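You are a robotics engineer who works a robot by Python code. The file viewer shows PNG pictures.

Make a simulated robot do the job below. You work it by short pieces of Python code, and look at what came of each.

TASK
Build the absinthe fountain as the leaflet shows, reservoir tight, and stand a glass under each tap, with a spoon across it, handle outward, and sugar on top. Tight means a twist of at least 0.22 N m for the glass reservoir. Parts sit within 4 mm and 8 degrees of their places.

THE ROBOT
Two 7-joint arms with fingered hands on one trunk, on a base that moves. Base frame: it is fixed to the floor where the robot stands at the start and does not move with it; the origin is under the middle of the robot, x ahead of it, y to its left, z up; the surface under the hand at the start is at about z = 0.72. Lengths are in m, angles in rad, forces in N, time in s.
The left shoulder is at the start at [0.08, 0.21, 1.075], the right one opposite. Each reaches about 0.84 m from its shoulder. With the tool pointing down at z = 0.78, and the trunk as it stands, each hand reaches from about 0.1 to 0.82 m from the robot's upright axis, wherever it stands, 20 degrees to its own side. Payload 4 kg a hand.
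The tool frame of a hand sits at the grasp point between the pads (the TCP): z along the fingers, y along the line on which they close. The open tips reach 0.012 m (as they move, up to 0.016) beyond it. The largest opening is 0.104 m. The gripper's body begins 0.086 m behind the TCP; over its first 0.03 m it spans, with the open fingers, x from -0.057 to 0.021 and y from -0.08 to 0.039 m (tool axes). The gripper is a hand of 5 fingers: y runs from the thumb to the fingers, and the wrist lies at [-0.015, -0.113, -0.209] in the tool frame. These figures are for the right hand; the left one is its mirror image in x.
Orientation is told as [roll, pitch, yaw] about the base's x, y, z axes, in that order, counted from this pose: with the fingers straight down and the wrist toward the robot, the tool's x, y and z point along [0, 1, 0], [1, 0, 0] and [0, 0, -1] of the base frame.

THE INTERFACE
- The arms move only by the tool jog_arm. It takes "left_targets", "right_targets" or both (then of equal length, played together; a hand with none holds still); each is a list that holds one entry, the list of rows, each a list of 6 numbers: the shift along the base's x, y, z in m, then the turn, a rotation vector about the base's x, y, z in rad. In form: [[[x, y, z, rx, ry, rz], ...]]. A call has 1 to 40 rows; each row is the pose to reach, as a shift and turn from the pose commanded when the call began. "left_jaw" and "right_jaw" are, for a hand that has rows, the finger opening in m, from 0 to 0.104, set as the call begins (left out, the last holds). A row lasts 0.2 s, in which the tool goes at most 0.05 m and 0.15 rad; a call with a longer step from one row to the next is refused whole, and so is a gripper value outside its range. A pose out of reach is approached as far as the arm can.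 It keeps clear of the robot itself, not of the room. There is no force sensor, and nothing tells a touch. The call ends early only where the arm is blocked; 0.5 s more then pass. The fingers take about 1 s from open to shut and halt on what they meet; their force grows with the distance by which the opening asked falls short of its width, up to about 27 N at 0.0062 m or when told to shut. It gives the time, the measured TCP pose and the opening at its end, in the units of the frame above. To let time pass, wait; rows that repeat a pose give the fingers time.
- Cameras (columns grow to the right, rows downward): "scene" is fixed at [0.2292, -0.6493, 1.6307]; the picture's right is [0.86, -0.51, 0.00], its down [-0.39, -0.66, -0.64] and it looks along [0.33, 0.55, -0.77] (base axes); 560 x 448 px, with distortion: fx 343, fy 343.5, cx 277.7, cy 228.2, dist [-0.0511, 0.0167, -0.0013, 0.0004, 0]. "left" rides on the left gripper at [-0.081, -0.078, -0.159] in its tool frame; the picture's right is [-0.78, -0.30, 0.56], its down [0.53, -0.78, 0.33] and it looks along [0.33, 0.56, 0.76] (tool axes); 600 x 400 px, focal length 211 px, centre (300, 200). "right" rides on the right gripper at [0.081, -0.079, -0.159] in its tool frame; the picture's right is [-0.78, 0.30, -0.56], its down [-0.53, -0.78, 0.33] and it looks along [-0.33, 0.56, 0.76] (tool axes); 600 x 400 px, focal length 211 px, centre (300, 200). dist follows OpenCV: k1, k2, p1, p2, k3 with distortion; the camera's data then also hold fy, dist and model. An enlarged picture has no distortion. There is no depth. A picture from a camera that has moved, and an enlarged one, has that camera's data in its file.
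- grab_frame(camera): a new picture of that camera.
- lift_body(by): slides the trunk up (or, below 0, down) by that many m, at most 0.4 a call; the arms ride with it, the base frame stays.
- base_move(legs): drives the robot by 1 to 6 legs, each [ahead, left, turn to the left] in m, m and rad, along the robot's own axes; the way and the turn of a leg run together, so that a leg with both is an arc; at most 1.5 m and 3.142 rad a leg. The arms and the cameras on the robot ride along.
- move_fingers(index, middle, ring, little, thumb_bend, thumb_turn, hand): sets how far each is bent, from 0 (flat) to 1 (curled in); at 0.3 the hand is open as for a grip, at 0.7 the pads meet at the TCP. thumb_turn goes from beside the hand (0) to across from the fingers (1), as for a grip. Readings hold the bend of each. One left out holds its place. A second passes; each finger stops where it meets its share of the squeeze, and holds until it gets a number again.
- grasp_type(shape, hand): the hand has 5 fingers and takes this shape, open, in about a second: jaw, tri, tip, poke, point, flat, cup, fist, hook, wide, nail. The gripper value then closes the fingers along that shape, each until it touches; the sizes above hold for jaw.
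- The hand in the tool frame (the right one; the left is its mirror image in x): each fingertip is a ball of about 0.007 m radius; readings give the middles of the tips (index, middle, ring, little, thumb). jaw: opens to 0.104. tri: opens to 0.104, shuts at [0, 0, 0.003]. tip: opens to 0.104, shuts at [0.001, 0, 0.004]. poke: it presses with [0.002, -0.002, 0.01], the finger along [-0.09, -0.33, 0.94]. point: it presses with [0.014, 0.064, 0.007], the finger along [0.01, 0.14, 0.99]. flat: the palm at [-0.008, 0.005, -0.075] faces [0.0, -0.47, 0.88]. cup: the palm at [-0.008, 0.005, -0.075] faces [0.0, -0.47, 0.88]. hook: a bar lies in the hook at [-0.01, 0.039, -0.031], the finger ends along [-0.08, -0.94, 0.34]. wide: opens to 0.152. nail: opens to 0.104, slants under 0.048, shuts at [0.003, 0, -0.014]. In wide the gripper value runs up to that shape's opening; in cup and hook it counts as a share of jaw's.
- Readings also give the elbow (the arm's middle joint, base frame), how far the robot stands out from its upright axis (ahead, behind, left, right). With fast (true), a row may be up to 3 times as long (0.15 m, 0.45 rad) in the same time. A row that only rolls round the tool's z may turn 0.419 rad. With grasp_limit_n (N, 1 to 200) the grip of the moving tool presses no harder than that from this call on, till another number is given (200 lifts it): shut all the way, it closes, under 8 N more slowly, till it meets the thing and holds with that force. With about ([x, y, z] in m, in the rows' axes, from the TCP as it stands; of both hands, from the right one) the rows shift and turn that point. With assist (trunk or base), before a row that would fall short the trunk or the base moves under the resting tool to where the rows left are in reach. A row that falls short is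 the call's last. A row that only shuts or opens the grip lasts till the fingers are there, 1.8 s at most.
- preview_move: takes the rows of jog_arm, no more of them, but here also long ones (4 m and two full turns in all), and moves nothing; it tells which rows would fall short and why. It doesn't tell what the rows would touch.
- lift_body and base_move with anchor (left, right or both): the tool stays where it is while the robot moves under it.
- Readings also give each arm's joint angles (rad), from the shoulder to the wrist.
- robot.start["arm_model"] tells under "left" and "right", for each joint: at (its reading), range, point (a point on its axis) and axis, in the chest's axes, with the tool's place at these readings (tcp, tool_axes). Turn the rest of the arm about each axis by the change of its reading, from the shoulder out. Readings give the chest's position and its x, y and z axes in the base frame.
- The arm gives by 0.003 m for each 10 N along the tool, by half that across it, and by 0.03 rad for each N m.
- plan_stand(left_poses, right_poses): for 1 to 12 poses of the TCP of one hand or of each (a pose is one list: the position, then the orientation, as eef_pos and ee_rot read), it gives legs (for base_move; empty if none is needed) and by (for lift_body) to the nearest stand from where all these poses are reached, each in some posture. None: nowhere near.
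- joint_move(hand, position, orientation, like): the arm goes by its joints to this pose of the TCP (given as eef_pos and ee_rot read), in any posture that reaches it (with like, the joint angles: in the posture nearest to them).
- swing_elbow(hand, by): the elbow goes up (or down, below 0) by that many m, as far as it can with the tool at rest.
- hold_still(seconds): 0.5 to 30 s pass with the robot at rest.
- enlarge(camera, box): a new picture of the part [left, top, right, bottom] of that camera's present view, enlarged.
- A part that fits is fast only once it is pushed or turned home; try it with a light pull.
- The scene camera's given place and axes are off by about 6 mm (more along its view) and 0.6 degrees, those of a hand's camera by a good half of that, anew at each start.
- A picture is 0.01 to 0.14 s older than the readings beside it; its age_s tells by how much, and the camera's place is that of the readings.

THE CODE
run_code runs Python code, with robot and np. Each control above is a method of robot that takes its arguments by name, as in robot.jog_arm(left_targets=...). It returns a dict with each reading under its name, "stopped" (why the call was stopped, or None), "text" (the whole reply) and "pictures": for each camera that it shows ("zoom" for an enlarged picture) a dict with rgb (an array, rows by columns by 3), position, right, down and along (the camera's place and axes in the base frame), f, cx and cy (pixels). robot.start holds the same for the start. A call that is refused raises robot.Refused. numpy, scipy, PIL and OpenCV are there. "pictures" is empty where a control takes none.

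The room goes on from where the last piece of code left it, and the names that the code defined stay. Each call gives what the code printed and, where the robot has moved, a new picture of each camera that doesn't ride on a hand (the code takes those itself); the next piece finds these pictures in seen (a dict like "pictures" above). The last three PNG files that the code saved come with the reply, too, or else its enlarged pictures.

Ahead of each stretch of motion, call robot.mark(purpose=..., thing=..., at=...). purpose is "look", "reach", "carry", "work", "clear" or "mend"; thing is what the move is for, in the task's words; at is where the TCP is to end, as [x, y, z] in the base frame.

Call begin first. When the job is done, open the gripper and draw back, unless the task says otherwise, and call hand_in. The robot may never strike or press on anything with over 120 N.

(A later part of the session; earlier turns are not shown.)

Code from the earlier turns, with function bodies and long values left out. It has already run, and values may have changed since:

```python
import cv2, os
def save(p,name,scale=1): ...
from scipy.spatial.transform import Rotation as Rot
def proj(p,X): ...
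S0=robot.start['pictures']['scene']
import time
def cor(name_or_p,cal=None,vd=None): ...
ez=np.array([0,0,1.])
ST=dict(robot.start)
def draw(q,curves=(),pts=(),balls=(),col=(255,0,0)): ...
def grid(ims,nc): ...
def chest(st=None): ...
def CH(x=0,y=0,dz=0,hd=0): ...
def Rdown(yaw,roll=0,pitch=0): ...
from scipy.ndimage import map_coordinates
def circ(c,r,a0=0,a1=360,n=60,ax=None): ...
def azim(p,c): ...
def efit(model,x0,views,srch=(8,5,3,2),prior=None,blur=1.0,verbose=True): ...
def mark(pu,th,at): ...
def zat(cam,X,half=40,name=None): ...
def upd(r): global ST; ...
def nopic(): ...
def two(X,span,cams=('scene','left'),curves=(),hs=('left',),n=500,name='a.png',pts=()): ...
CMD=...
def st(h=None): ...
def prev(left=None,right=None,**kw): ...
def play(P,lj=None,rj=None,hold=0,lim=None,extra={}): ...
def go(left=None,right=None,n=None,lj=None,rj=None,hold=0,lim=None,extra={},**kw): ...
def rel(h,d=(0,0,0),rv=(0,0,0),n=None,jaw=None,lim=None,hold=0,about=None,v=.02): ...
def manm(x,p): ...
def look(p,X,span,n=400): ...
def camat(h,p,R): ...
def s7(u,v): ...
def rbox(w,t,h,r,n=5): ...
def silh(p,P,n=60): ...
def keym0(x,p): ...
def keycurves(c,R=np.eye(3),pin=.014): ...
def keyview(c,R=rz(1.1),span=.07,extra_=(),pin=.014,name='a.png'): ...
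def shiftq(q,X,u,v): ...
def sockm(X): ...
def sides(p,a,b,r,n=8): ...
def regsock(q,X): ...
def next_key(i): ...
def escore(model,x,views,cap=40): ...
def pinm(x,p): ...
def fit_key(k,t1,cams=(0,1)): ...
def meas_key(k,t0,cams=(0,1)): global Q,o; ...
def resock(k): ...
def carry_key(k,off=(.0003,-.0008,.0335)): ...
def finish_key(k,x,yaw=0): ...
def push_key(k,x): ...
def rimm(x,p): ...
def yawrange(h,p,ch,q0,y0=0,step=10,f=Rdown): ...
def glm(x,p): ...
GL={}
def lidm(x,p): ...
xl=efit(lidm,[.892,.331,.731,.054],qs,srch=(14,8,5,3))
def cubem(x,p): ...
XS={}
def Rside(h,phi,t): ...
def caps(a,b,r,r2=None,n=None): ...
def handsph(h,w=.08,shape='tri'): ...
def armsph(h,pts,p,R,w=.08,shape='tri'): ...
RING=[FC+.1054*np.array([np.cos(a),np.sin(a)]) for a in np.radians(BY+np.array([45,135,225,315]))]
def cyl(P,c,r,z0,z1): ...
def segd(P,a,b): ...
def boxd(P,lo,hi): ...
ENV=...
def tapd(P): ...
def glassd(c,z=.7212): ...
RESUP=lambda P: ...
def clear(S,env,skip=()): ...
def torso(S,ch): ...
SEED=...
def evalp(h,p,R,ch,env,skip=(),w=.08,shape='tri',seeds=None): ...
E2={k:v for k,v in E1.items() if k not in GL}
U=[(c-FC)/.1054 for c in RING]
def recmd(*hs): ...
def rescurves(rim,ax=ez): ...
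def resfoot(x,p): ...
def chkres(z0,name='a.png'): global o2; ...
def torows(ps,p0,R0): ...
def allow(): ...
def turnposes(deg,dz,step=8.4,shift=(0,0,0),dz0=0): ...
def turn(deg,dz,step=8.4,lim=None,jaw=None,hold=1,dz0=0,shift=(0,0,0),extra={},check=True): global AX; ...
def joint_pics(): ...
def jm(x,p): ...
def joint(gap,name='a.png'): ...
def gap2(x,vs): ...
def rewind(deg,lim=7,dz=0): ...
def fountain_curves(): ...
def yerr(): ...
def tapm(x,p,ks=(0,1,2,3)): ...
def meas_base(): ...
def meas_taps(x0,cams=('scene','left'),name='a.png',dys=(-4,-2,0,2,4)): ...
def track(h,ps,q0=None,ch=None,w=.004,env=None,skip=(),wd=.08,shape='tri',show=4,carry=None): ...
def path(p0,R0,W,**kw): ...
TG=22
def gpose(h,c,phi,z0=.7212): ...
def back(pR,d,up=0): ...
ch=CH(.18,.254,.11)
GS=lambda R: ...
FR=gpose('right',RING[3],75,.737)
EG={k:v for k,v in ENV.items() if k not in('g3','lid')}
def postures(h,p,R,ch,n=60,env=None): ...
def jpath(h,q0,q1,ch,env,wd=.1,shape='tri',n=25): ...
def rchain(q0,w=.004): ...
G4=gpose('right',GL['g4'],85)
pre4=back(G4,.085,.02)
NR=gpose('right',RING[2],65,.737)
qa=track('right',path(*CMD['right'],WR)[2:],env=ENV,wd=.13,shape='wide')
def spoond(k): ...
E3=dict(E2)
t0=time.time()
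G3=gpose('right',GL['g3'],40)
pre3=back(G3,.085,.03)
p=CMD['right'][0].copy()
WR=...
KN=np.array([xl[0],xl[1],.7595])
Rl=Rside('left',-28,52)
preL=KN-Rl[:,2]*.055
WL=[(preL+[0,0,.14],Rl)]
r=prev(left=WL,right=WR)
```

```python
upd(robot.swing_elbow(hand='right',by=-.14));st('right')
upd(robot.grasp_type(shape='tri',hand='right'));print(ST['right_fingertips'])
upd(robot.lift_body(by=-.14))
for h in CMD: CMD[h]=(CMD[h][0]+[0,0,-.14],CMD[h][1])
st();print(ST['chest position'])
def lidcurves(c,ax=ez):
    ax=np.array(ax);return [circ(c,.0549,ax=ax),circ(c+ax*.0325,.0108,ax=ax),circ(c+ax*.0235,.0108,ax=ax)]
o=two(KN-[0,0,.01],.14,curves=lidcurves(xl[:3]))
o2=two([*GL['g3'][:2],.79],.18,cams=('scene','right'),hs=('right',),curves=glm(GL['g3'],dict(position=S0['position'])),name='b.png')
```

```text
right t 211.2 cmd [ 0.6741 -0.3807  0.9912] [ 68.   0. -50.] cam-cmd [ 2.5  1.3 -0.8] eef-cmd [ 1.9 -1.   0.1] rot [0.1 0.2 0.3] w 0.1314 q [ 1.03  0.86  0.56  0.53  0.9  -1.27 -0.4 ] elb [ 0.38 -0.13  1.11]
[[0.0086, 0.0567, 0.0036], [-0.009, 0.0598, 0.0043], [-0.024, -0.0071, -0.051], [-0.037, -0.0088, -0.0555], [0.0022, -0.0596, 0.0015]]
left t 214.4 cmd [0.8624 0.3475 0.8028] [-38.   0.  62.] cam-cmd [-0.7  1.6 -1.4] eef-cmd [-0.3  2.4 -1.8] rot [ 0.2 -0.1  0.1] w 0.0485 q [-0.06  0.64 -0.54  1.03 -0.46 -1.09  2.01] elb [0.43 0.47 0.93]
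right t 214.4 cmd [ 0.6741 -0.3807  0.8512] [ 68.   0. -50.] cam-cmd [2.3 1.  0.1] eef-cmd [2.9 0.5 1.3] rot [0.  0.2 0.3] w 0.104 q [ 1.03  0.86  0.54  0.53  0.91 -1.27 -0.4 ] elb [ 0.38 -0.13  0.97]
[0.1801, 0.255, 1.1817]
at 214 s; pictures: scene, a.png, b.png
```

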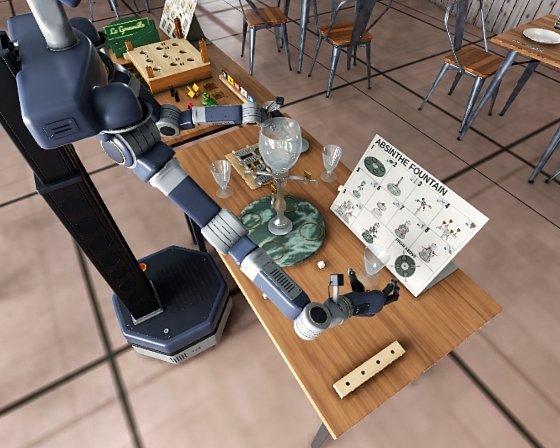

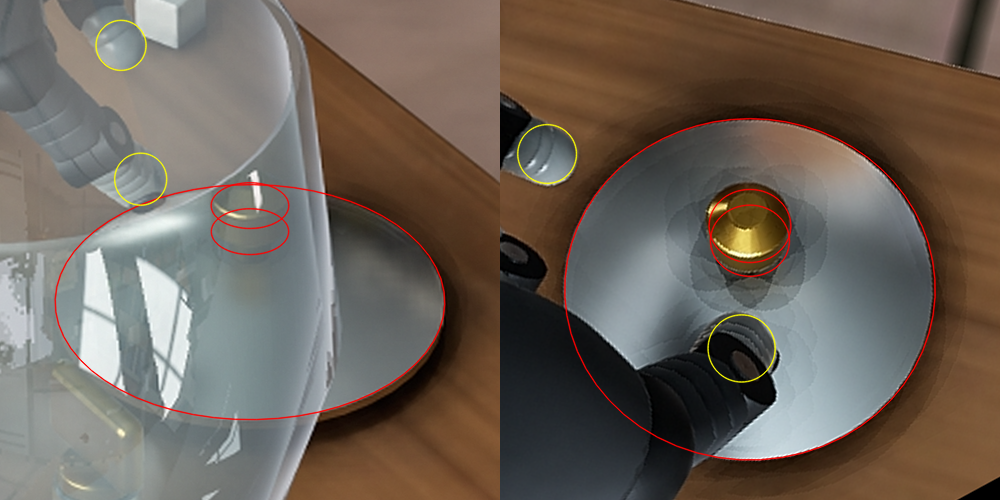

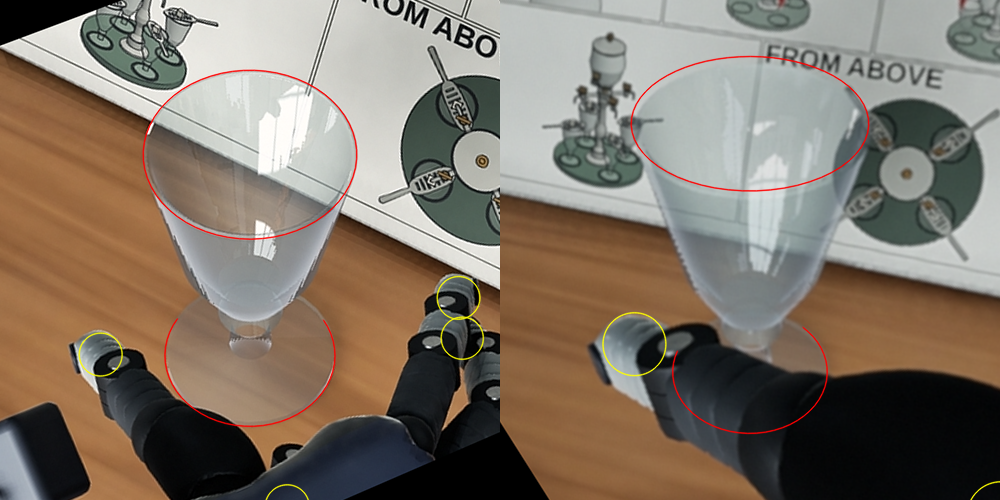

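```python
g=np.array([.8923,.3316,.7605])-Rl[:,2]*.0035-np.array([0,.0015,-.0014])
go(left=[(g,None,.5)],lj=.042,hold=1)
o=two(KN-[0,0,.005],.08,cams=('left',),curves=lidcurves(xl[:3]),name='b.png',n=420)
rel('left',[0,0,0],n=1,jaw=0.0,hold=2,lim=15);print(ST['left_fingertips'])
o=two(KN-[0,0,.01],.14,curves=lidcurves(xl[:3]))
```

```text
left t 215.7 cmd [0.8904 0.3311 0.7647] [-38.   0.  62.] cam-cmd [ 0.6 -0.1 -3.1] eef-cmd [-0.5 -0.5 -1.9] rot [ 0.4 -0.1  0.1] w 0.042 q [-0.16  0.76 -0.53  0.7  -0.49 -0.94  2.17] elb [0.45 0.45 0.95]
left t 218.0 cmd [0.8904 0.3311 0.7647] [-38.   0.  62.] cam-cmd [ 0.6 -0.3 -3.4] eef-cmd [-0.4 -0.7 -2.2] rot [ 0.3 -0.1  0.1] w 0.0175 q [-0.16  0.76 -0.53  0.7  -0.49 -0.94  2.17] elb [0.45 0.44 0.95]
[[-0.0028, 0.0133, 0.0036], [0.0087, -0.0038, -0.057], [0.0255, -0.0069, -0.0627], [0.0361, -0.0065, -0.0687], [-0.0006, -0.0172, 0.0024]]
at 218 s; pictures: scene, b.png, a.png
```

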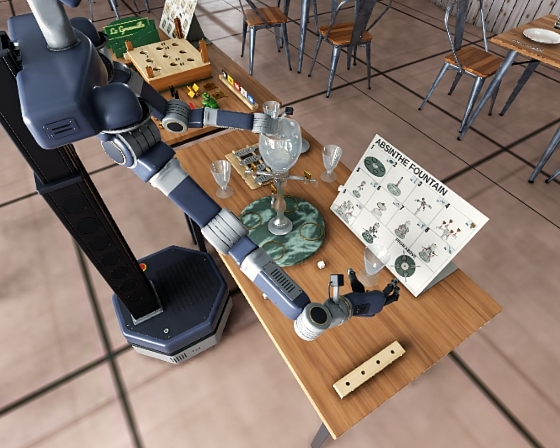

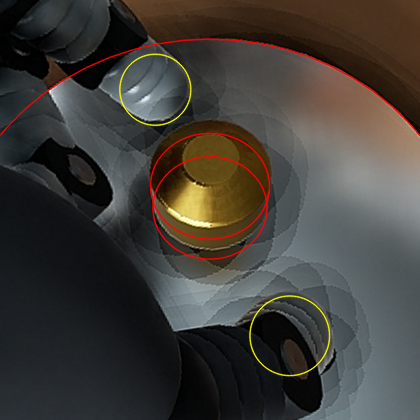

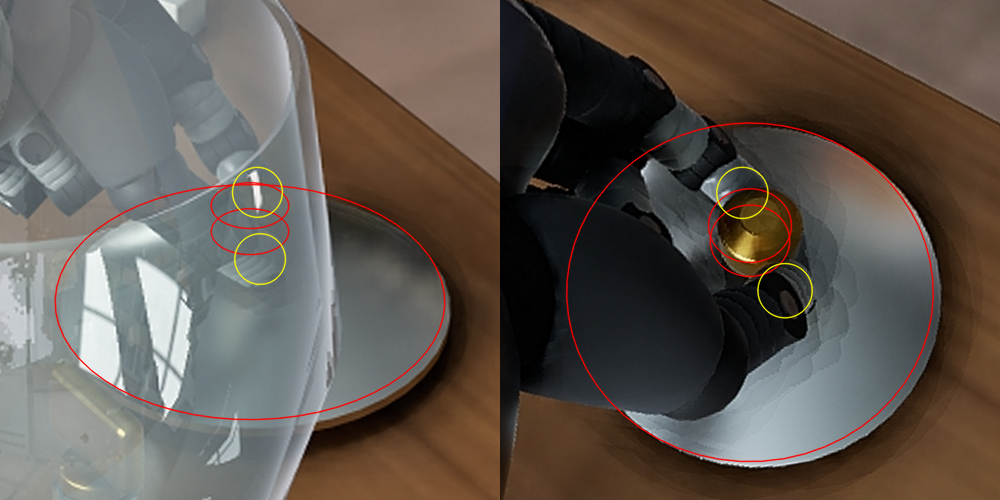

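```python
p=CMD['left'][0].copy();Rp=Rside('left',-75,52)
hov=np.array([.6045,-.0245,1.181])+Rp@[0,.003,-.005]*[1,1,0]
W=[(p+[0,0,.06],None,.6),([.80,.26,1.04],Rside('left',-45,52)),([.68,.12,1.20],Rp),(hov+[0,.01,.015],None),(hov,None,.6)]
track('left',path(*CMD['left'],W),env=ENV,wd=.02,shape='tip',skip=('lid','table'),carry=np.c_[circ([0,0,-.035],.048,n=12)@Rl,[.008]*12])
r=prev(left=W)
if r['text'].startswith('every row'):
    mark('carry','lid',hov-[0,0,.02]);go(left=W,hold=1)
    RIM=np.array([.6045,-.0245,1.126])
    o=two(RIM+[0,0,.012],.15,hs=(),n=700,curves=lidcurves(RIM+[0,0,.0232])+[circ(RIM,.052)])
```

```text
left err 0.000 arm (0.093, 'g4', 0) hand (0.01, 'res', 20) torso 0.117 lim 0.09 q [-0.76  1.35 -0.51  1.3  -0.   -1.85  1.58] elb [[0.45, 0.45, 0.95], [0.51, 0.38, 1.05], [0.48, 0.27, 1.1]]
21 rows: every row is in reach
left t 223.4 cmd [ 0.6066 -0.0208  1.181 ] [-38.  -0.  15.] cam-cmd [ 2.3  1.1 -2.7] eef-cmd [ 2.6  1.5 -2.6] rot [ 0.1 -0.   0.3] w 0.0167 q [-0.74  1.36 -0.55  1.3   0.03 -1.85  1.6 ] elb [0.48 0.28 1.1 ]
at 223 s; pictures: scene, a.png
```

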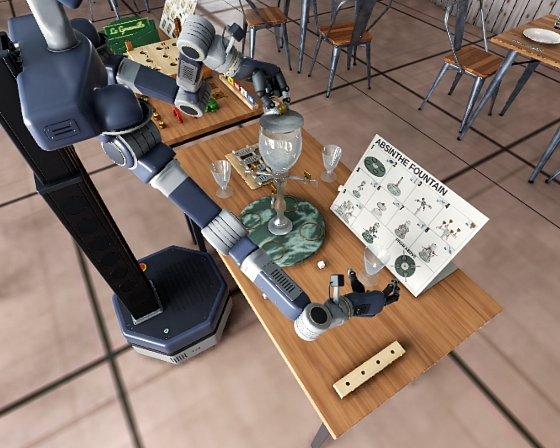

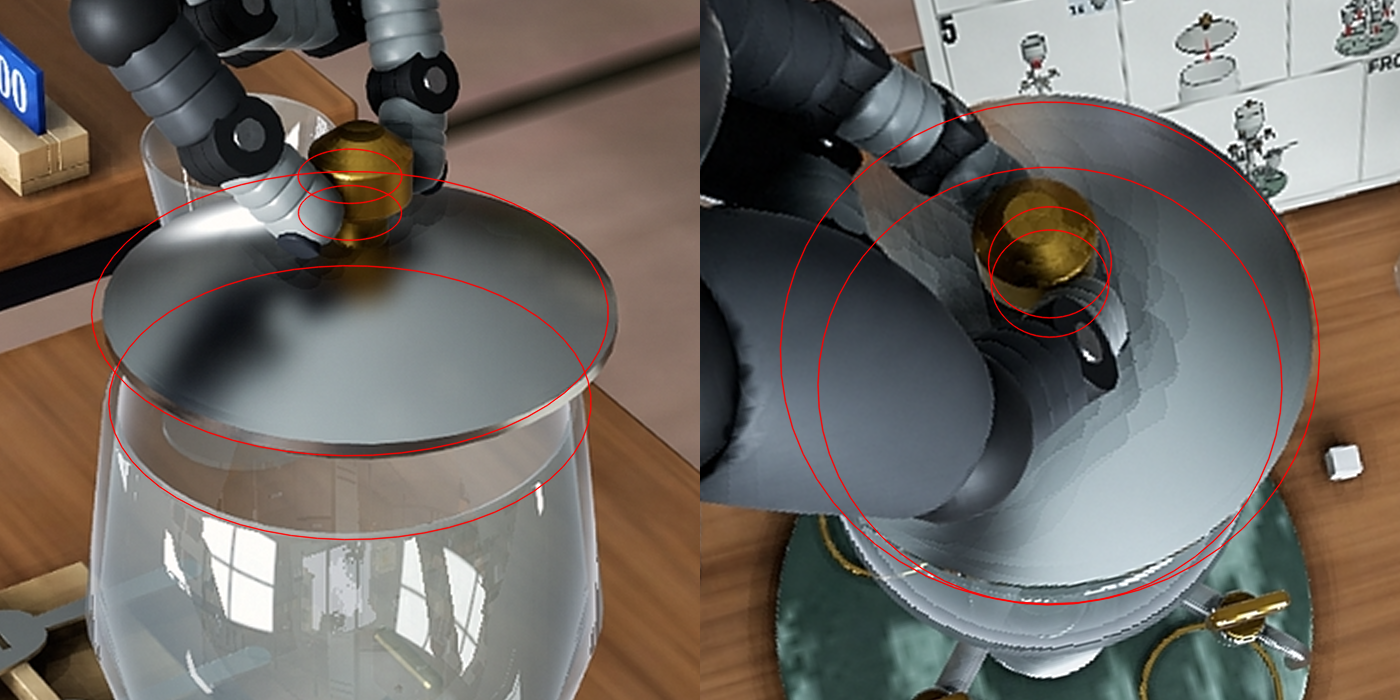

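```python
def lidm2(x,p):
    c=np.array(x[:3]);ax=np.r_[x[3:5],1];a=azim(p,c)
    return [circ(c,.0549,a-140,a+125,80,ax=ax)] if p['cam']=='scene' else [circ(c,.0549,a-35,a+200,80,ax=ax)]
def resm2(x,p):
    c=np.array(x[:3]);ax=np.r_[x[3:5],1];ax=ax/np.linalg.norm(ax);a=azim(p,c)
    if p['cam']=='scene': return [circ(c,.0522,a-75,a+75,40,ax=ax)]+[np.array([circ(c-ax*d,r,a+s,a+s,1)[0] for d,r in zip(np.linspace(.008,.045,10),np.linspace(.0529,.0565,10))]) for s in (-92,92)]
    return [circ(c,.0522,a-40,a+40,30,ax=ax),circ(c-ax*.056,.0575,a-45,a+45,30,ax=ax)]
vs=[b for a,b in o]
xL=efit(lidm2,[.607,-.022,1.150,0,0],vs,srch=(12,8,5,3))
xR=efit(resm2,[.603,-.0245,1.126,-.005,-.015],vs,srch=(8,5,3),prior=[1,1,.002,.01,.01])
save(grid([draw(q,lidm2(xL,q)+resm2(xR,q)) for q in vs],2),'a.png')
```

```text
fit [ 0.6076 -0.0239  1.1484  0.0218  0.0362] med|res| 0.48
fit [ 0.6022 -0.0262  1.1286 -0.0079 -0.0117] med|res| 0.47
at 223 s; pictures: a.png
```

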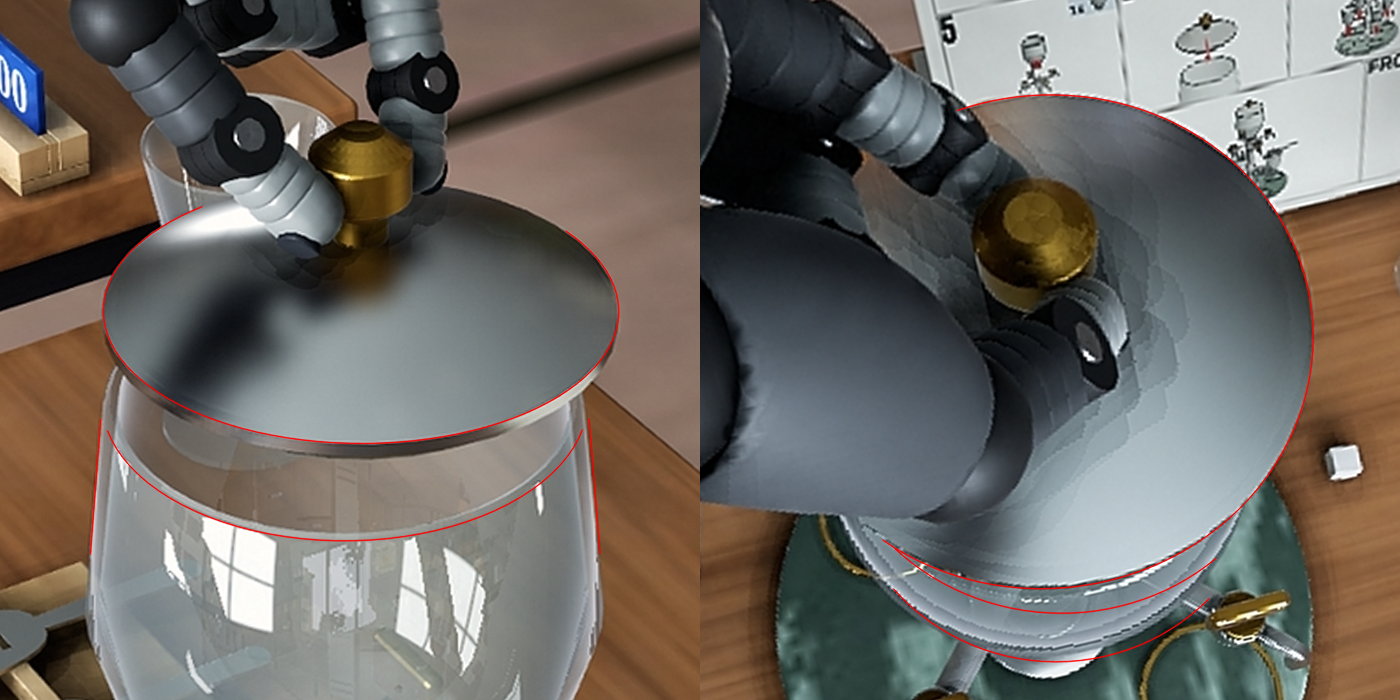

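```python
RIM=np.array([.6037,-.0242,1.126])
p,R=CMD['left'];Qr=Rot.from_rotvec([xL[4]*.8,-xL[3]*.8,0]).as_matrix();c=xL[:3];p1=c+Qr@(p-c)+np.r_[RIM[:2]-c[:2],0]
play({'left':[(p1+[0,0,-.003],Qr@R),(p1+[0,0,-.007],Qr@R),(p1+[0,0,-.012],Qr@R),(p1+[0,0,-.016],Qr@R),(p1+[0,0,-.0185],Qr@R)]},hold=1)
o=two(RIM+[0,0,.004],.15,hs=(),n=600);vs=[b for a,b in o]
xL=efit(lidm2,[*RIM[:2],1.130,0,0],vs,srch=(12,8,5,3))
save(grid([draw(q,lidm2(xL,q)) for q in vs],2),'a.png')
```

```text
left t 225.1 cmd [ 0.6021 -0.022   1.1626] [-36.7  -1.4  15. ] cam-cmd [ 1.4  0.9 -1.6] eef-cmd [ 0.8  1.4 -1.4] rot [-0.   0.1  0.2] w 0.0155 q [-0.74  1.33 -0.58  1.32  0.01 -1.85  1.61] elb [0.48 0.28 1.09]
fit [ 0.6015 -0.0266  1.1309 -0.0043  0.0328] med|res| 0.72
at 225 s; pictures: scene, a.png
```

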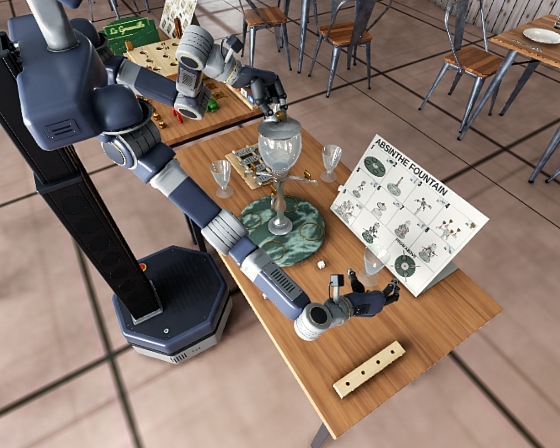

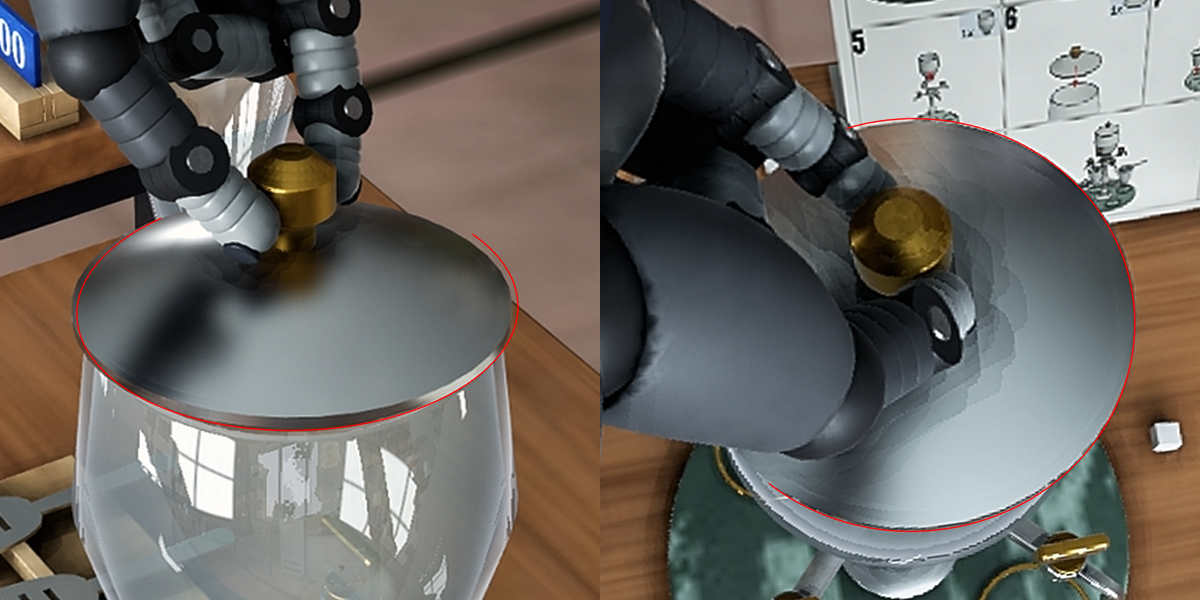

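```python
rel('left',[.0006,-.0004,-.0015],n=1,hold=0)
mark('clear','lid',CMD['left'][0]+[-.01,.06,.03])
rel('left',[0,0,0],n=1,jaw=.05,hold=2)
o=two(RIM+[0,0,.0],.15,hs=(),n=650);vs=[b for a,b in o]
xL=efit(lidm2,[.6025,-.024,1.131,0,0],vs,srch=(6,4,3))
save(grid([draw(q,lidm2(xL,q)) for q in vs],2),'a.png')
```

```text
left t 225.5 cmd [ 0.6027 -0.0224  1.1611] [-36.7  -1.4  15. ] cam-cmd [-0.2  1.9 -0.6] eef-cmd [ 0.8  2.5 -1. ] rot [0.  0.1 0.3] w 0.0155 q [-0.74  1.33 -0.58  1.32  0.01 -1.85  1.61] elb [0.48 0.28 1.09]
left t 227.4 cmd [ 0.6027 -0.0224  1.1611] [-36.7  -1.4  15. ] cam-cmd [ 0.1  0.9 -2.5] eef-cmd [ 0.6  2.2 -2.6] rot [0.2 0.1 0.3] w 0.0501 q [-0.74  1.32 -0.58  1.32  0.01 -1.85  1.61] elb [0.47 0.28 1.09]
fit [ 0.6028 -0.0251  1.1305  0.0173  0.0286] med|res| 1.08
at 227 s; pictures: scene, a.png
```

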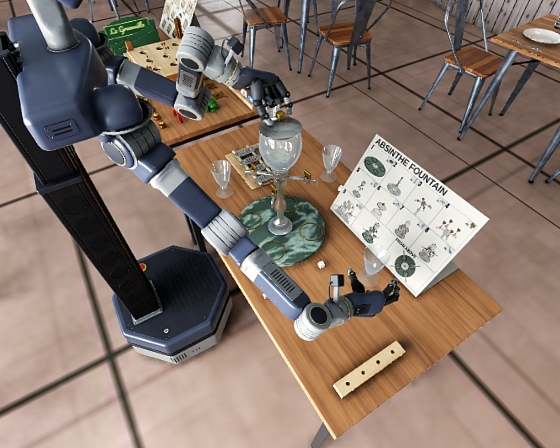

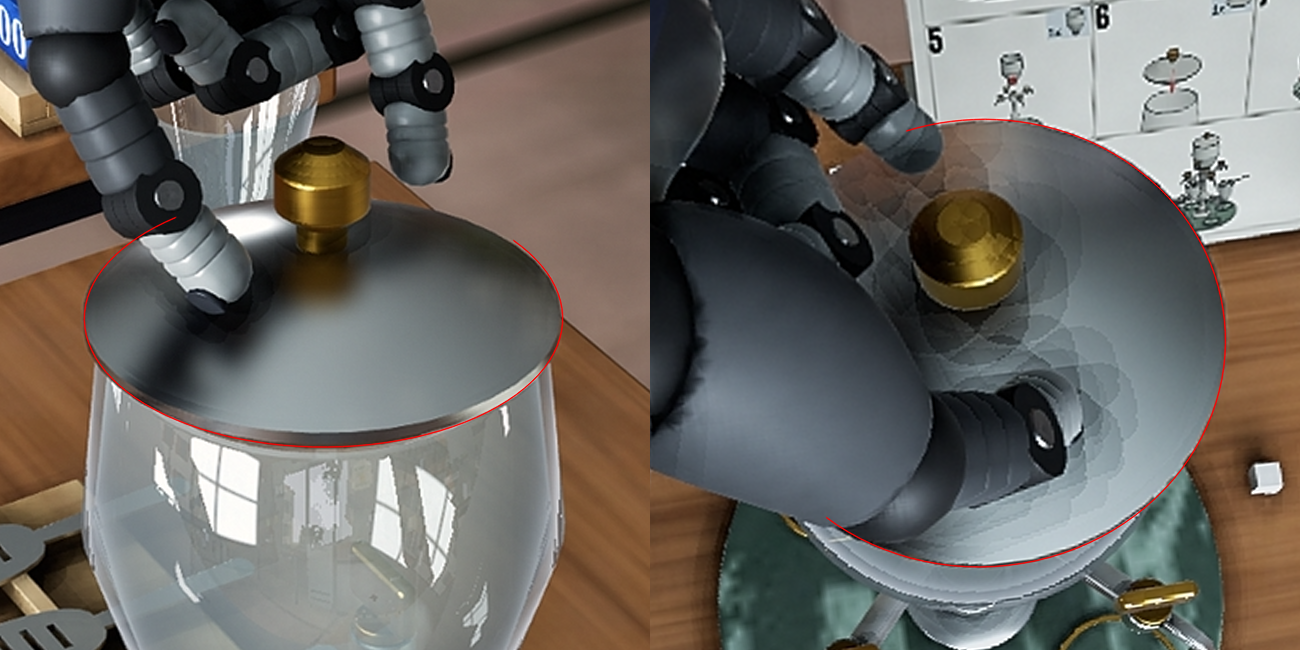

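```python
def lidm3(x,p):
    c=np.array(x[:3]);ax=np.r_[x[3:5],1];ax=ax/np.linalg.norm(ax);a=azim(p,c)
    if p['cam']=='scene': return [circ(c,.0549,a-130,a+150,80,ax=ax),circ(c-ax*x[5],.0549,a-75,a+75,40,ax=ax),circ(c+ax*x[6],.011,a-70,a+70,20,ax=ax)]+sides(p,c+ax*.026,c+ax*.031,.011)
    return [circ(c,.0549,a-35,a+200,80,ax=ax),circ(c+ax*x[6],.011,a-70,a+70,20,ax=ax)]
best=[]
for z in (1.130,1.132,1.134):
  for t in (0,.03):
    x=efit(lidm3,[.603,-.024,z,t*.5,t,.0033,.0235],vs,srch=(7,5,3,2),prior=[1,1,1,1,1,.0005,.002],verbose=False);best.append((escore(lidm3,x,vs),x))
xL=max(best,key=lambda b:b[0])[1];print(xL,np.degrees(xL[3:5]))
save(grid([draw(q,lidm3(xL,q)+[circ(RIM,.0522,azim(q,RIM)-90,azim(q,RIM)+90)]) for q in vs],2),'a.png')
z=zat('scene',RIM+[-.025,-.045,0],20);save(look(cor(z),RIM+[-.01,-.02,0],.075,700)['rgb'][200:600],'b.png')
```

```text
[ 0.6027 -0.0246  1.1313  0.0452  0.0681  0.0031  0.0269] [2.5886 3.9015]
at 227 s; pictures: a.png, b.png
```

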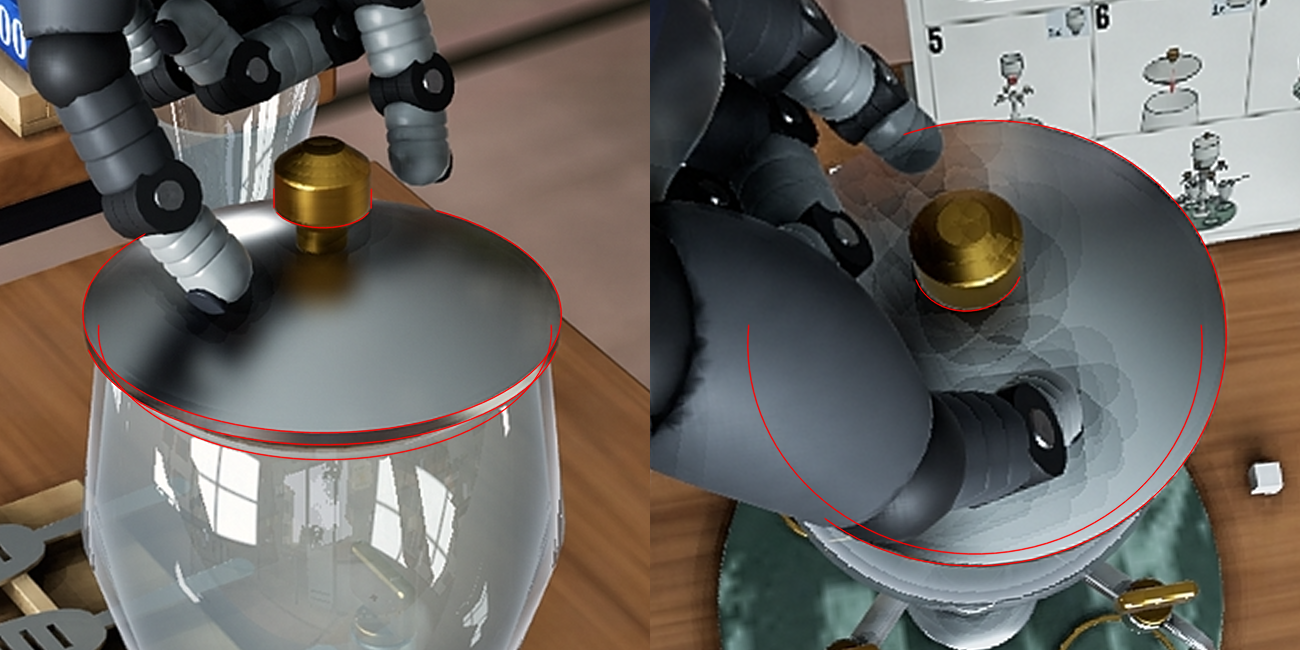

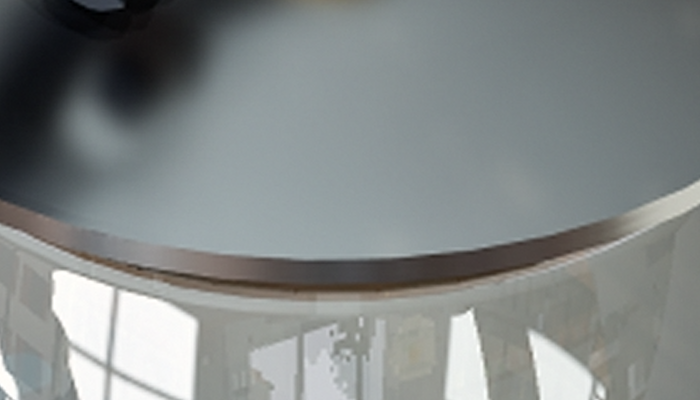

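```python
mark('mend','lid',CMD['left'][0]+[.0018,.0024,-.002])
rel('left',[.0005,.0003,.002],n=1,jaw=0.0,hold=2,lim=9)
p,R=CMD['left'];d=np.array([.0016,.0025,0])
play({'left':[(p+d*.6,R),(p+d,R),(p+d+[0,0,-.002],R),(p+d*.8+[0,0,-.0042],R)]},hold=1)
def chklid(name='a.png'):
    global vs,xL
    o=two(RIM+[0,0,.0],.15,hs=(),n=650);vs=[b for a,b in o];best=[]
    for z in (1.128,1.130,1.132):
      for t in (-.02,.03):
        for dd in (0,.002):
            x=efit(lidm3,[.603+dd*.5,-.024+dd,z,t*.5,t,.0031,.0269],vs,srch=(7,5,3,2),prior=[1,1,1,1,1,.0002,.0003],verbose=False);best.append((escore(lidm3,x,vs),x))
    xL=max(best,key=lambda b:b[0])[1];print(xL,np.degrees(xL[3:5]))
    save(grid([draw(q,lidm3(xL,q)) for q in vs],2),name)
chklid()
```

```text
left t 228.5 cmd [ 0.6032 -0.0221  1.1631] [-36.7  -1.4  15. ] cam-cmd [ 0.8  0.3 -2.6] eef-cmd [ 0.9  0.1 -1.5] rot [0.2 0.1 0.4] w 0.0211 q [-0.74  1.33 -0.58  1.31  0.01 -1.85  1.61] elb [0.48 0.28 1.09]
left t 230.1 cmd [ 0.6045 -0.0201  1.1589] [-36.7  -1.4  15. ] cam-cmd [ 0.5 -0.4 -2.7] eef-cmd [ 1.6  0.4 -2.9] rot [0.1 0.1 0.3] w 0.0148 q [-0.73  1.32 -0.6   1.33  0.02 -1.84  1.62] elb [0.48 0.28 1.09]
[ 0.6024 -0.0221  1.1279  0.0016  0.0078  0.003   0.0271] [0.094  0.4486]
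at 230 s; pictures: scene, a.png
```

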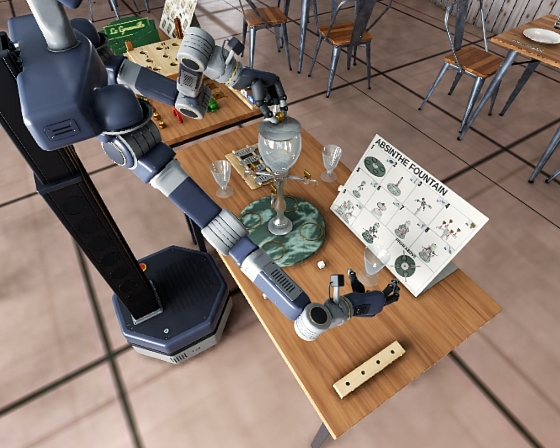

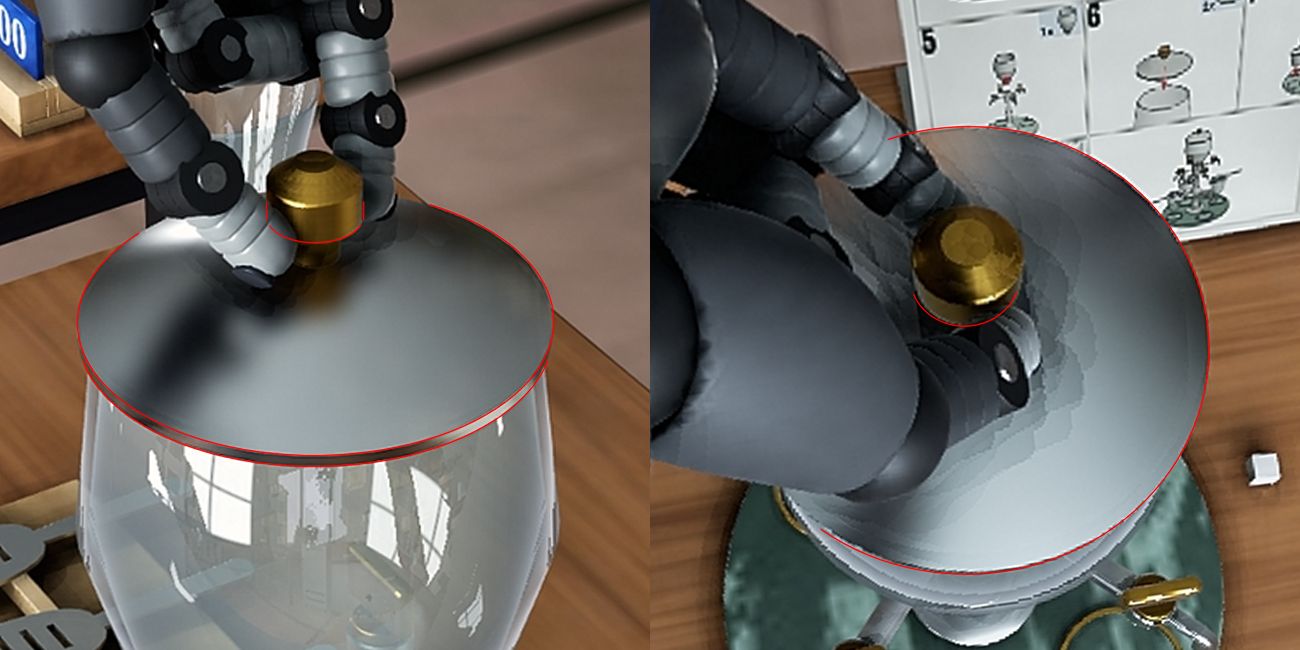

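```python
mark('clear','lid',CMD['left'][0]+[-.01,.06,.04])
rel('left',[0,0,.001],n=1,jaw=.05,hold=2)
chklid()
ENV['res']=RESUP;ENV.pop('lid')
p,R=CMD['left']
for pw,Rw in (([.80,.29,.93],Rside('left',-60,22)),([.76,.27,.94],Rside('left',-75,22)),([.72,.30,.95],Rside('left',-85,22))):
    c=camat('left',pw,Rw);print(c['position'],proj(c,[[*RING[3],.737],[*RING[2],.737],[*RING[3],.865],[*RING[2],.865]]).round(0).tolist())
    track('left',path(p,R,[(p-R[:,2]*.06,None,.7),([.68,.2,1.12],Rside('left',-75,35)),(pw,Rw)])[2:],env=ENV,wd=.05)
```

```text
left t 232.0 cmd [ 0.6045 -0.0201  1.1599] [-36.7  -1.4  15. ] cam-cmd [ 0.7  1.  -2.6] eef-cmd [ 1.7  1.1 -2.1] rot [0.3 0.2 0.3] w 0.0515 q [-0.73  1.32 -0.59  1.32  0.02 -1.85  1.62] elb [0.48 0.28 1.09]
[ 0.6045 -0.0218  1.1267  0.0001  0.0029  0.003   0.0271] [0.0055 0.1688]
[0.6736 0.3521 1.0649] [[449.0, 491.0], [519.0, 775.0], [561.0, 515.0], [794.0, 1019.0]]
  left err 0.000 arm (0.121, 'table', 10) hand (0.02, 'res', 0) torso 0.103 lim 0.05 q [ 0.07  0.3  -0.29  1.58  0.31 -0.61  1.12] elb [[0.49, 0.4, 1.0], [0.39, 0.47, 0.91], [0.33, 0.47, 0.89]]
[0.654  0.3627 1.0749] [[412.0, 370.0], [458.0, 500.0], [479.0, 359.0], [569.0, 526.0]]
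  left err 0.000 arm (0.121, 'table', 10) hand (0.021, 'res', 0) torso 0.103 lim 0.05 q [ 0.15  0.29 -0.29  1.63  0.75 -0.79  0.68] elb [[0.49, 0.4, 1.0], [0.38, 0.47, 0.91], [0.33, 0.48, 0.89]]
[0.6317 0.4097 1.0849] [[397.0, 312.0], [435.0, 394.0], [446.0, 293.0], [506.0, 388.0]]
  left err 0.000 arm (0.122, 'table', 9) hand (0.02, 'res', 0) torso 0.103 lim 0.05 q [ 0.26  0.27 -0.21  1.68  1.01 -1.06  0.42] elb [[0.49, 0.4, 1.0], [0.38, 0.47, 0.91], [0.32, 0.48, 0.89]]
at 232 s; pictures: scene, a.png
```

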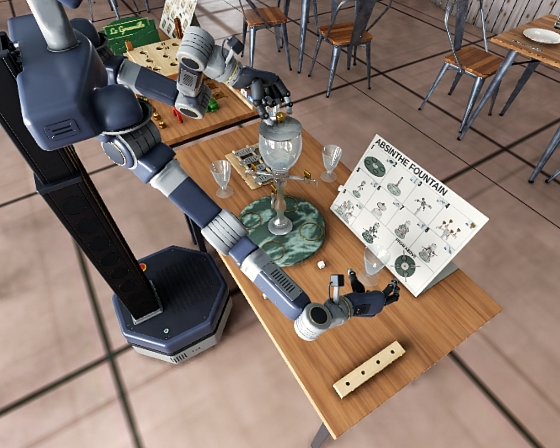

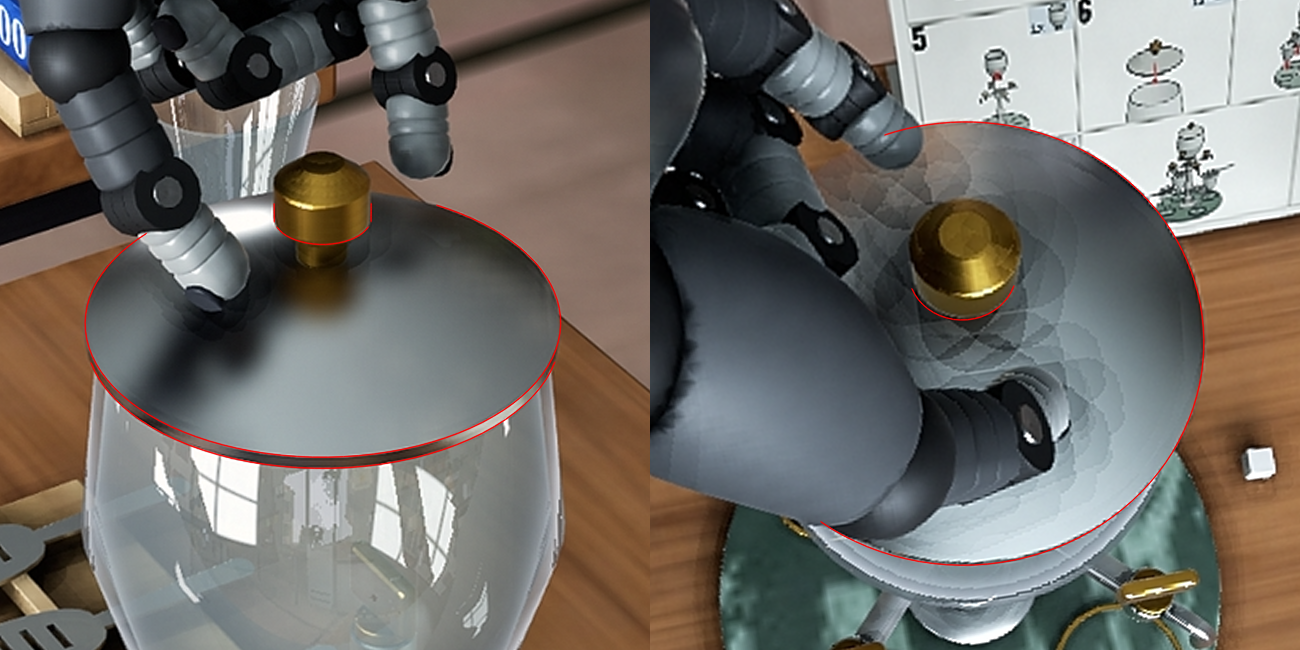

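```python
p,R=CMD['left'];pw,Rw=np.array([.77,.29,.945]),Rside('left',-92,22)
WL=[(p-R[:,2]*.06,None,.7),([.69,.2,1.12],Rside('left',-80,35)),(pw,Rw)]
G3=gpose('right',GL['g3'],40)
tg=G3[0]-G3[1][:,2]*.003-np.array([.0025,.0007,.0005])
WR=[(back((tg,G3[1]),.04,.005)[0],None),(tg,None)]
mark('reach','glass',tg)
r=prev(left=WL,right=WR)
if r['text'].startswith('every row'):
    go(left=WL,right=WR,hold=1)
    upd(robot.grasp_type(shape='tri',hand='left'))
def glcurves(c,ax=ez):
    c=np.array(c,float);ax=np.array(ax);return [circ(c+ax*.126,.0362,ax=ax),circ(c+ax*.0008,.0323,ax=ax)]
o=two([*GL['g3'][:2],.79],.18,cams=('scene','right'),hs=('right',),curves=glcurves([*GL['g3'][:2],.7212]))
```

```text
15 rows: every row is in reach
left t 236.4 cmd [0.77  0.29  0.945] [-68.   0.  -2.] cam-cmd [ 1.1  0.4 -2.4] eef-cmd [ 2.5  0.8 -1.8] rot [-0.   0.3  0.2] w 0.0515 q [ 0.13  0.49 -0.08  1.37  1.1  -1.12  0.26] elb [0.38 0.48 0.9 ]
right t 236.4 cmd [ 0.7346 -0.3285  0.8218] [ 68.   0. -50.] cam-cmd [ 2.5 -0.3 -1.2] eef-cmd [ 2.2 -0.4  0.1] rot [0.1 0.2 0.3] w 0.104 q [ 0.86  0.79  0.57  0.55  0.96 -1.12 -0.42] elb [ 0.4  -0.1   0.96]
at 239 s; pictures: scene, a.png
```

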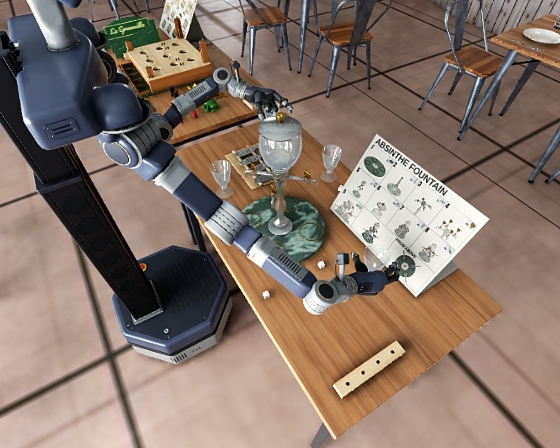

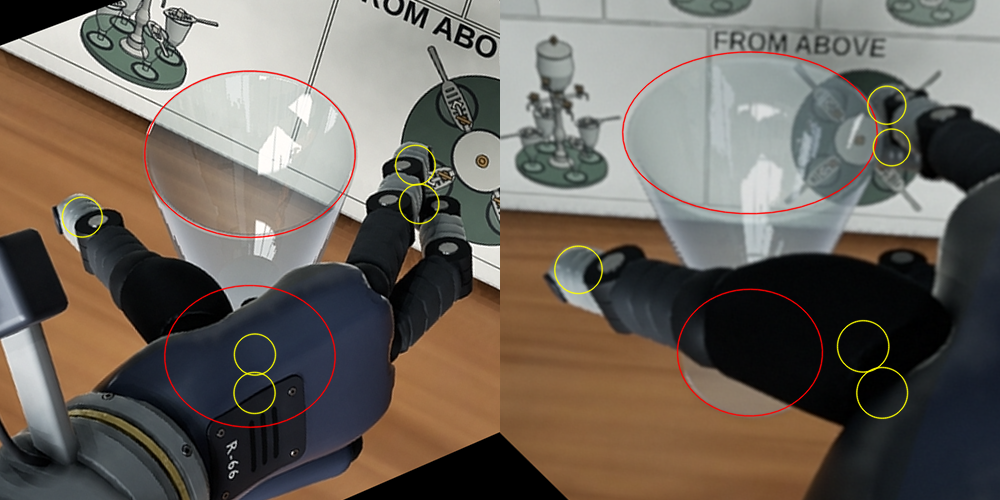

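```python
rel('right',[0,0,0],n=1,jaw=0.0,hold=2,lim=9);print(ST['right_fingertips'])
o=two([*GL['g3'][:2],.79],.18,cams=('scene','right','left'),hs=('right',),curves=glcurves([*GL['g3'][:2],.7212]))
EG={k:v for k,v in ENV.items() if k!='g3'}
def carryG(h,k,phi,via):
    p,R=CMD[h];T=gpose(h,RING[k],phi,.737);tg=T[0]-T[1][:,2]*.003
    return [(p+[0,0,.04],None,.5)]+via+[(back((tg,T[1]),.05,.025)[0],T[1]),(tg+[0,0,.012],None,.6)]
W=carryG('right',3,75,[])
track('right',path(*CMD['right'],W),env=EG,wd=.065,skip=('table',),carry=GS(CMD['right'][1]));r=prev(right=W)
```

```text
right t 243.0 cmd [ 0.7346 -0.3285  0.8218] [ 68.   0. -50.] cam-cmd [ 2.5 -0.4 -1.4] eef-cmd [ 2.1 -0.2 -0.1] rot [0.1 0.1 0.3] w 0.0583 q [ 0.86  0.79  0.57  0.55  0.96 -1.12 -0.42] elb [ 0.4  -0.1   0.96]
[[0.0088, 0.0395, 0.0047], [-0.0088, 0.035, 0.0039], [-0.0249, -0.0072, -0.0581], [-0.0362, -0.0086, -0.0644], [-0.0001, -0.0358, 0.0029]]
  right err 0.000 arm (0.053, 'taps', 10) hand (0.012, 'base', 10) torso 0.161 lim 0.34 q [ 0.62  0.43  0.39  1.16  1.11 -1.59 -0.26] elb [[0.39, -0.08, 0.94], [0.38, -0.05, 0.92], [0.35, -0.01, 0.9]]
11 rows: every row is in reach
at 246 s; pictures: scene, a.png
```

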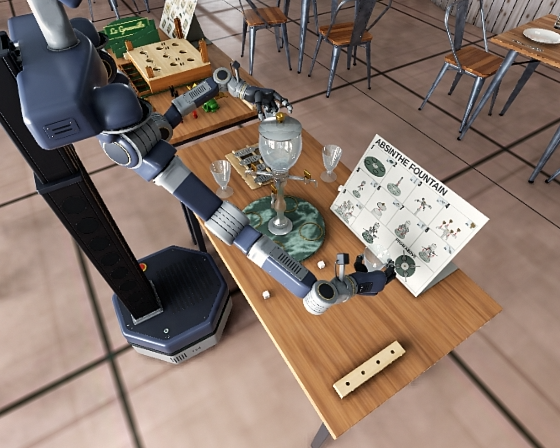

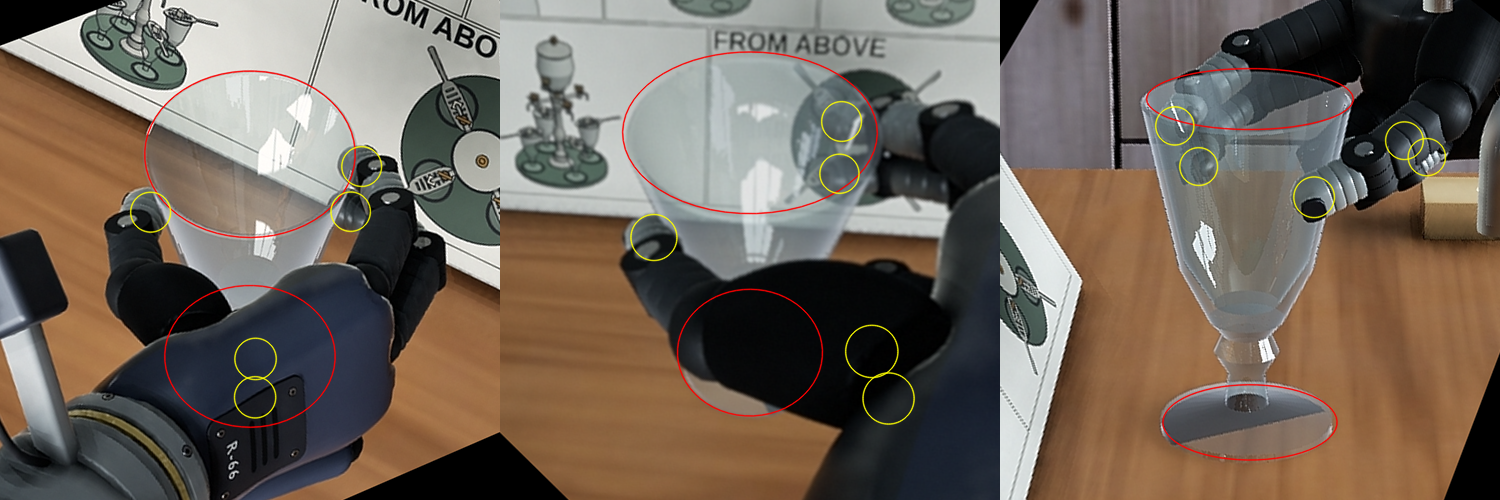

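```python
mark('carry','glass',W[-1][0]-[0,0,.012]);go(right=W,vl=.032,hold=1)
def glm2(x,p):
    c=np.array(x[:3]);ax=np.r_[x[3:5],1];ax=ax/np.linalg.norm(ax)
    return [circ(c+ax*.126,.0362,n=70,ax=ax),circ(c+ax*.0012,.0323,n=70,ax=ax)]
def ringm1(k): return [circ([*RING[k],.7375],.0355,n=50),circ([*RING[k],.7368],.0385,n=50)]
def regring(q,k):
    def m(x,p):
        d=x[0]*q['right']+x[1]*q['down'];return [circ(np.r_[RING[k],.7368]+d,.0379,n=70)]
    best=[]
    for a in (-.0015,0,.0015):
        for b in (-.0015,0,.0015):
            x=np.array([a,b]);best.append((gscore(m(x,q)[0],q),x))
    x=max(best,key=lambda b:b[0])[1]
    from scipy.optimize import minimize
    x=minimize(lambda x:-gscore(m(x*1e-3,q)[0],q),x*1e3,method='Nelder-Mead',options=dict(xatol=.05,fatol=1e-4,initial_simplex=x*1e3+np.array([[0,0],[.6,0],[0,.6]]))).x*1e-3
    X=np.r_[RING[k],.7368];return shiftq(q,X,*proj(q,X+x[0]*q['right']+x[1]*q['down'])[0]),x
def gscore(c,q):
    if '_gold' not in q:
        im=q['rgb'].astype(np.float32);q['_gold']=cv2.GaussianBlur(np.clip((im[...,0]-im[...,2])/(im.sum(2)+30),0,.3),(0,0),1.5)
    c0=c.mean(0);uv=proj(q,c0+(c-c0)*(.0369/.0379)+[0,0,.0008]);return map_coordinates(q['_gold'],[uv[:,1],uv[:,0]],order=1).mean()
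def meas_glass(k,z0,cams,name='a.png',x0=None):
    global vs
    c=np.r_[RING[k],z0];o=two(c+[0,0,.055],.19,cams=cams,hs=(),n=620,name=name);vs=[]
    for a,b in o:
        q,d=regring(b,k) if b['cam']!='scene' else (b,np.zeros(2));vs.append(q);print(' reg',b['cam'],(d*1e3).round(1),end='')
    best=[]
    for dx,dy in ((0,0),(.003,0),(-.003,0),(0,.003),(0,-.003)):
        x=efit(glm2,np.r_[c+[dx,dy,0],0,0] if x0 is None else x0+[dx,dy,0,0,0],vs,srch=(9,6,4,3),verbose=False,prior=[1,1,.003,1,1]);best.append((escore(glm2,x,vs),x))
    x=max(best,key=lambda b:b[0])[1];print('\nfoot - ring',((x[:3]-np.r_[RING[k],.737])*1e3).round(1),'lean',np.degrees(x[3:]).round(1))
    save(grid([draw(q,glm2(x,q),pts=[]) [:,110:510] for q in vs],len(vs)),name);return x
xg=meas_glass(3,.749,('scene','left','right'))
```

```text
right t 250.1 cmd [ 0.6803 -0.0982  0.8501] [ 68.   0. -15.] cam-cmd [3.5 0.8 0.2] eef-cmd [ 2.8 -0.8  0.2] rot [0.1 0.  0.1] w 0.0577 q [ 0.58  0.45  0.46  1.14  1.08 -1.61 -0.27] elb [ 0.36 -0.01  0.9 ]
 reg scene [0. 0.] reg left [-0.1 -0.8] reg right [-0.7 -0.5]
foot - ring [ 3.5  0.8 12.1] lean [0.3 0.2]
at 252 s; pictures: scene, a.png
```

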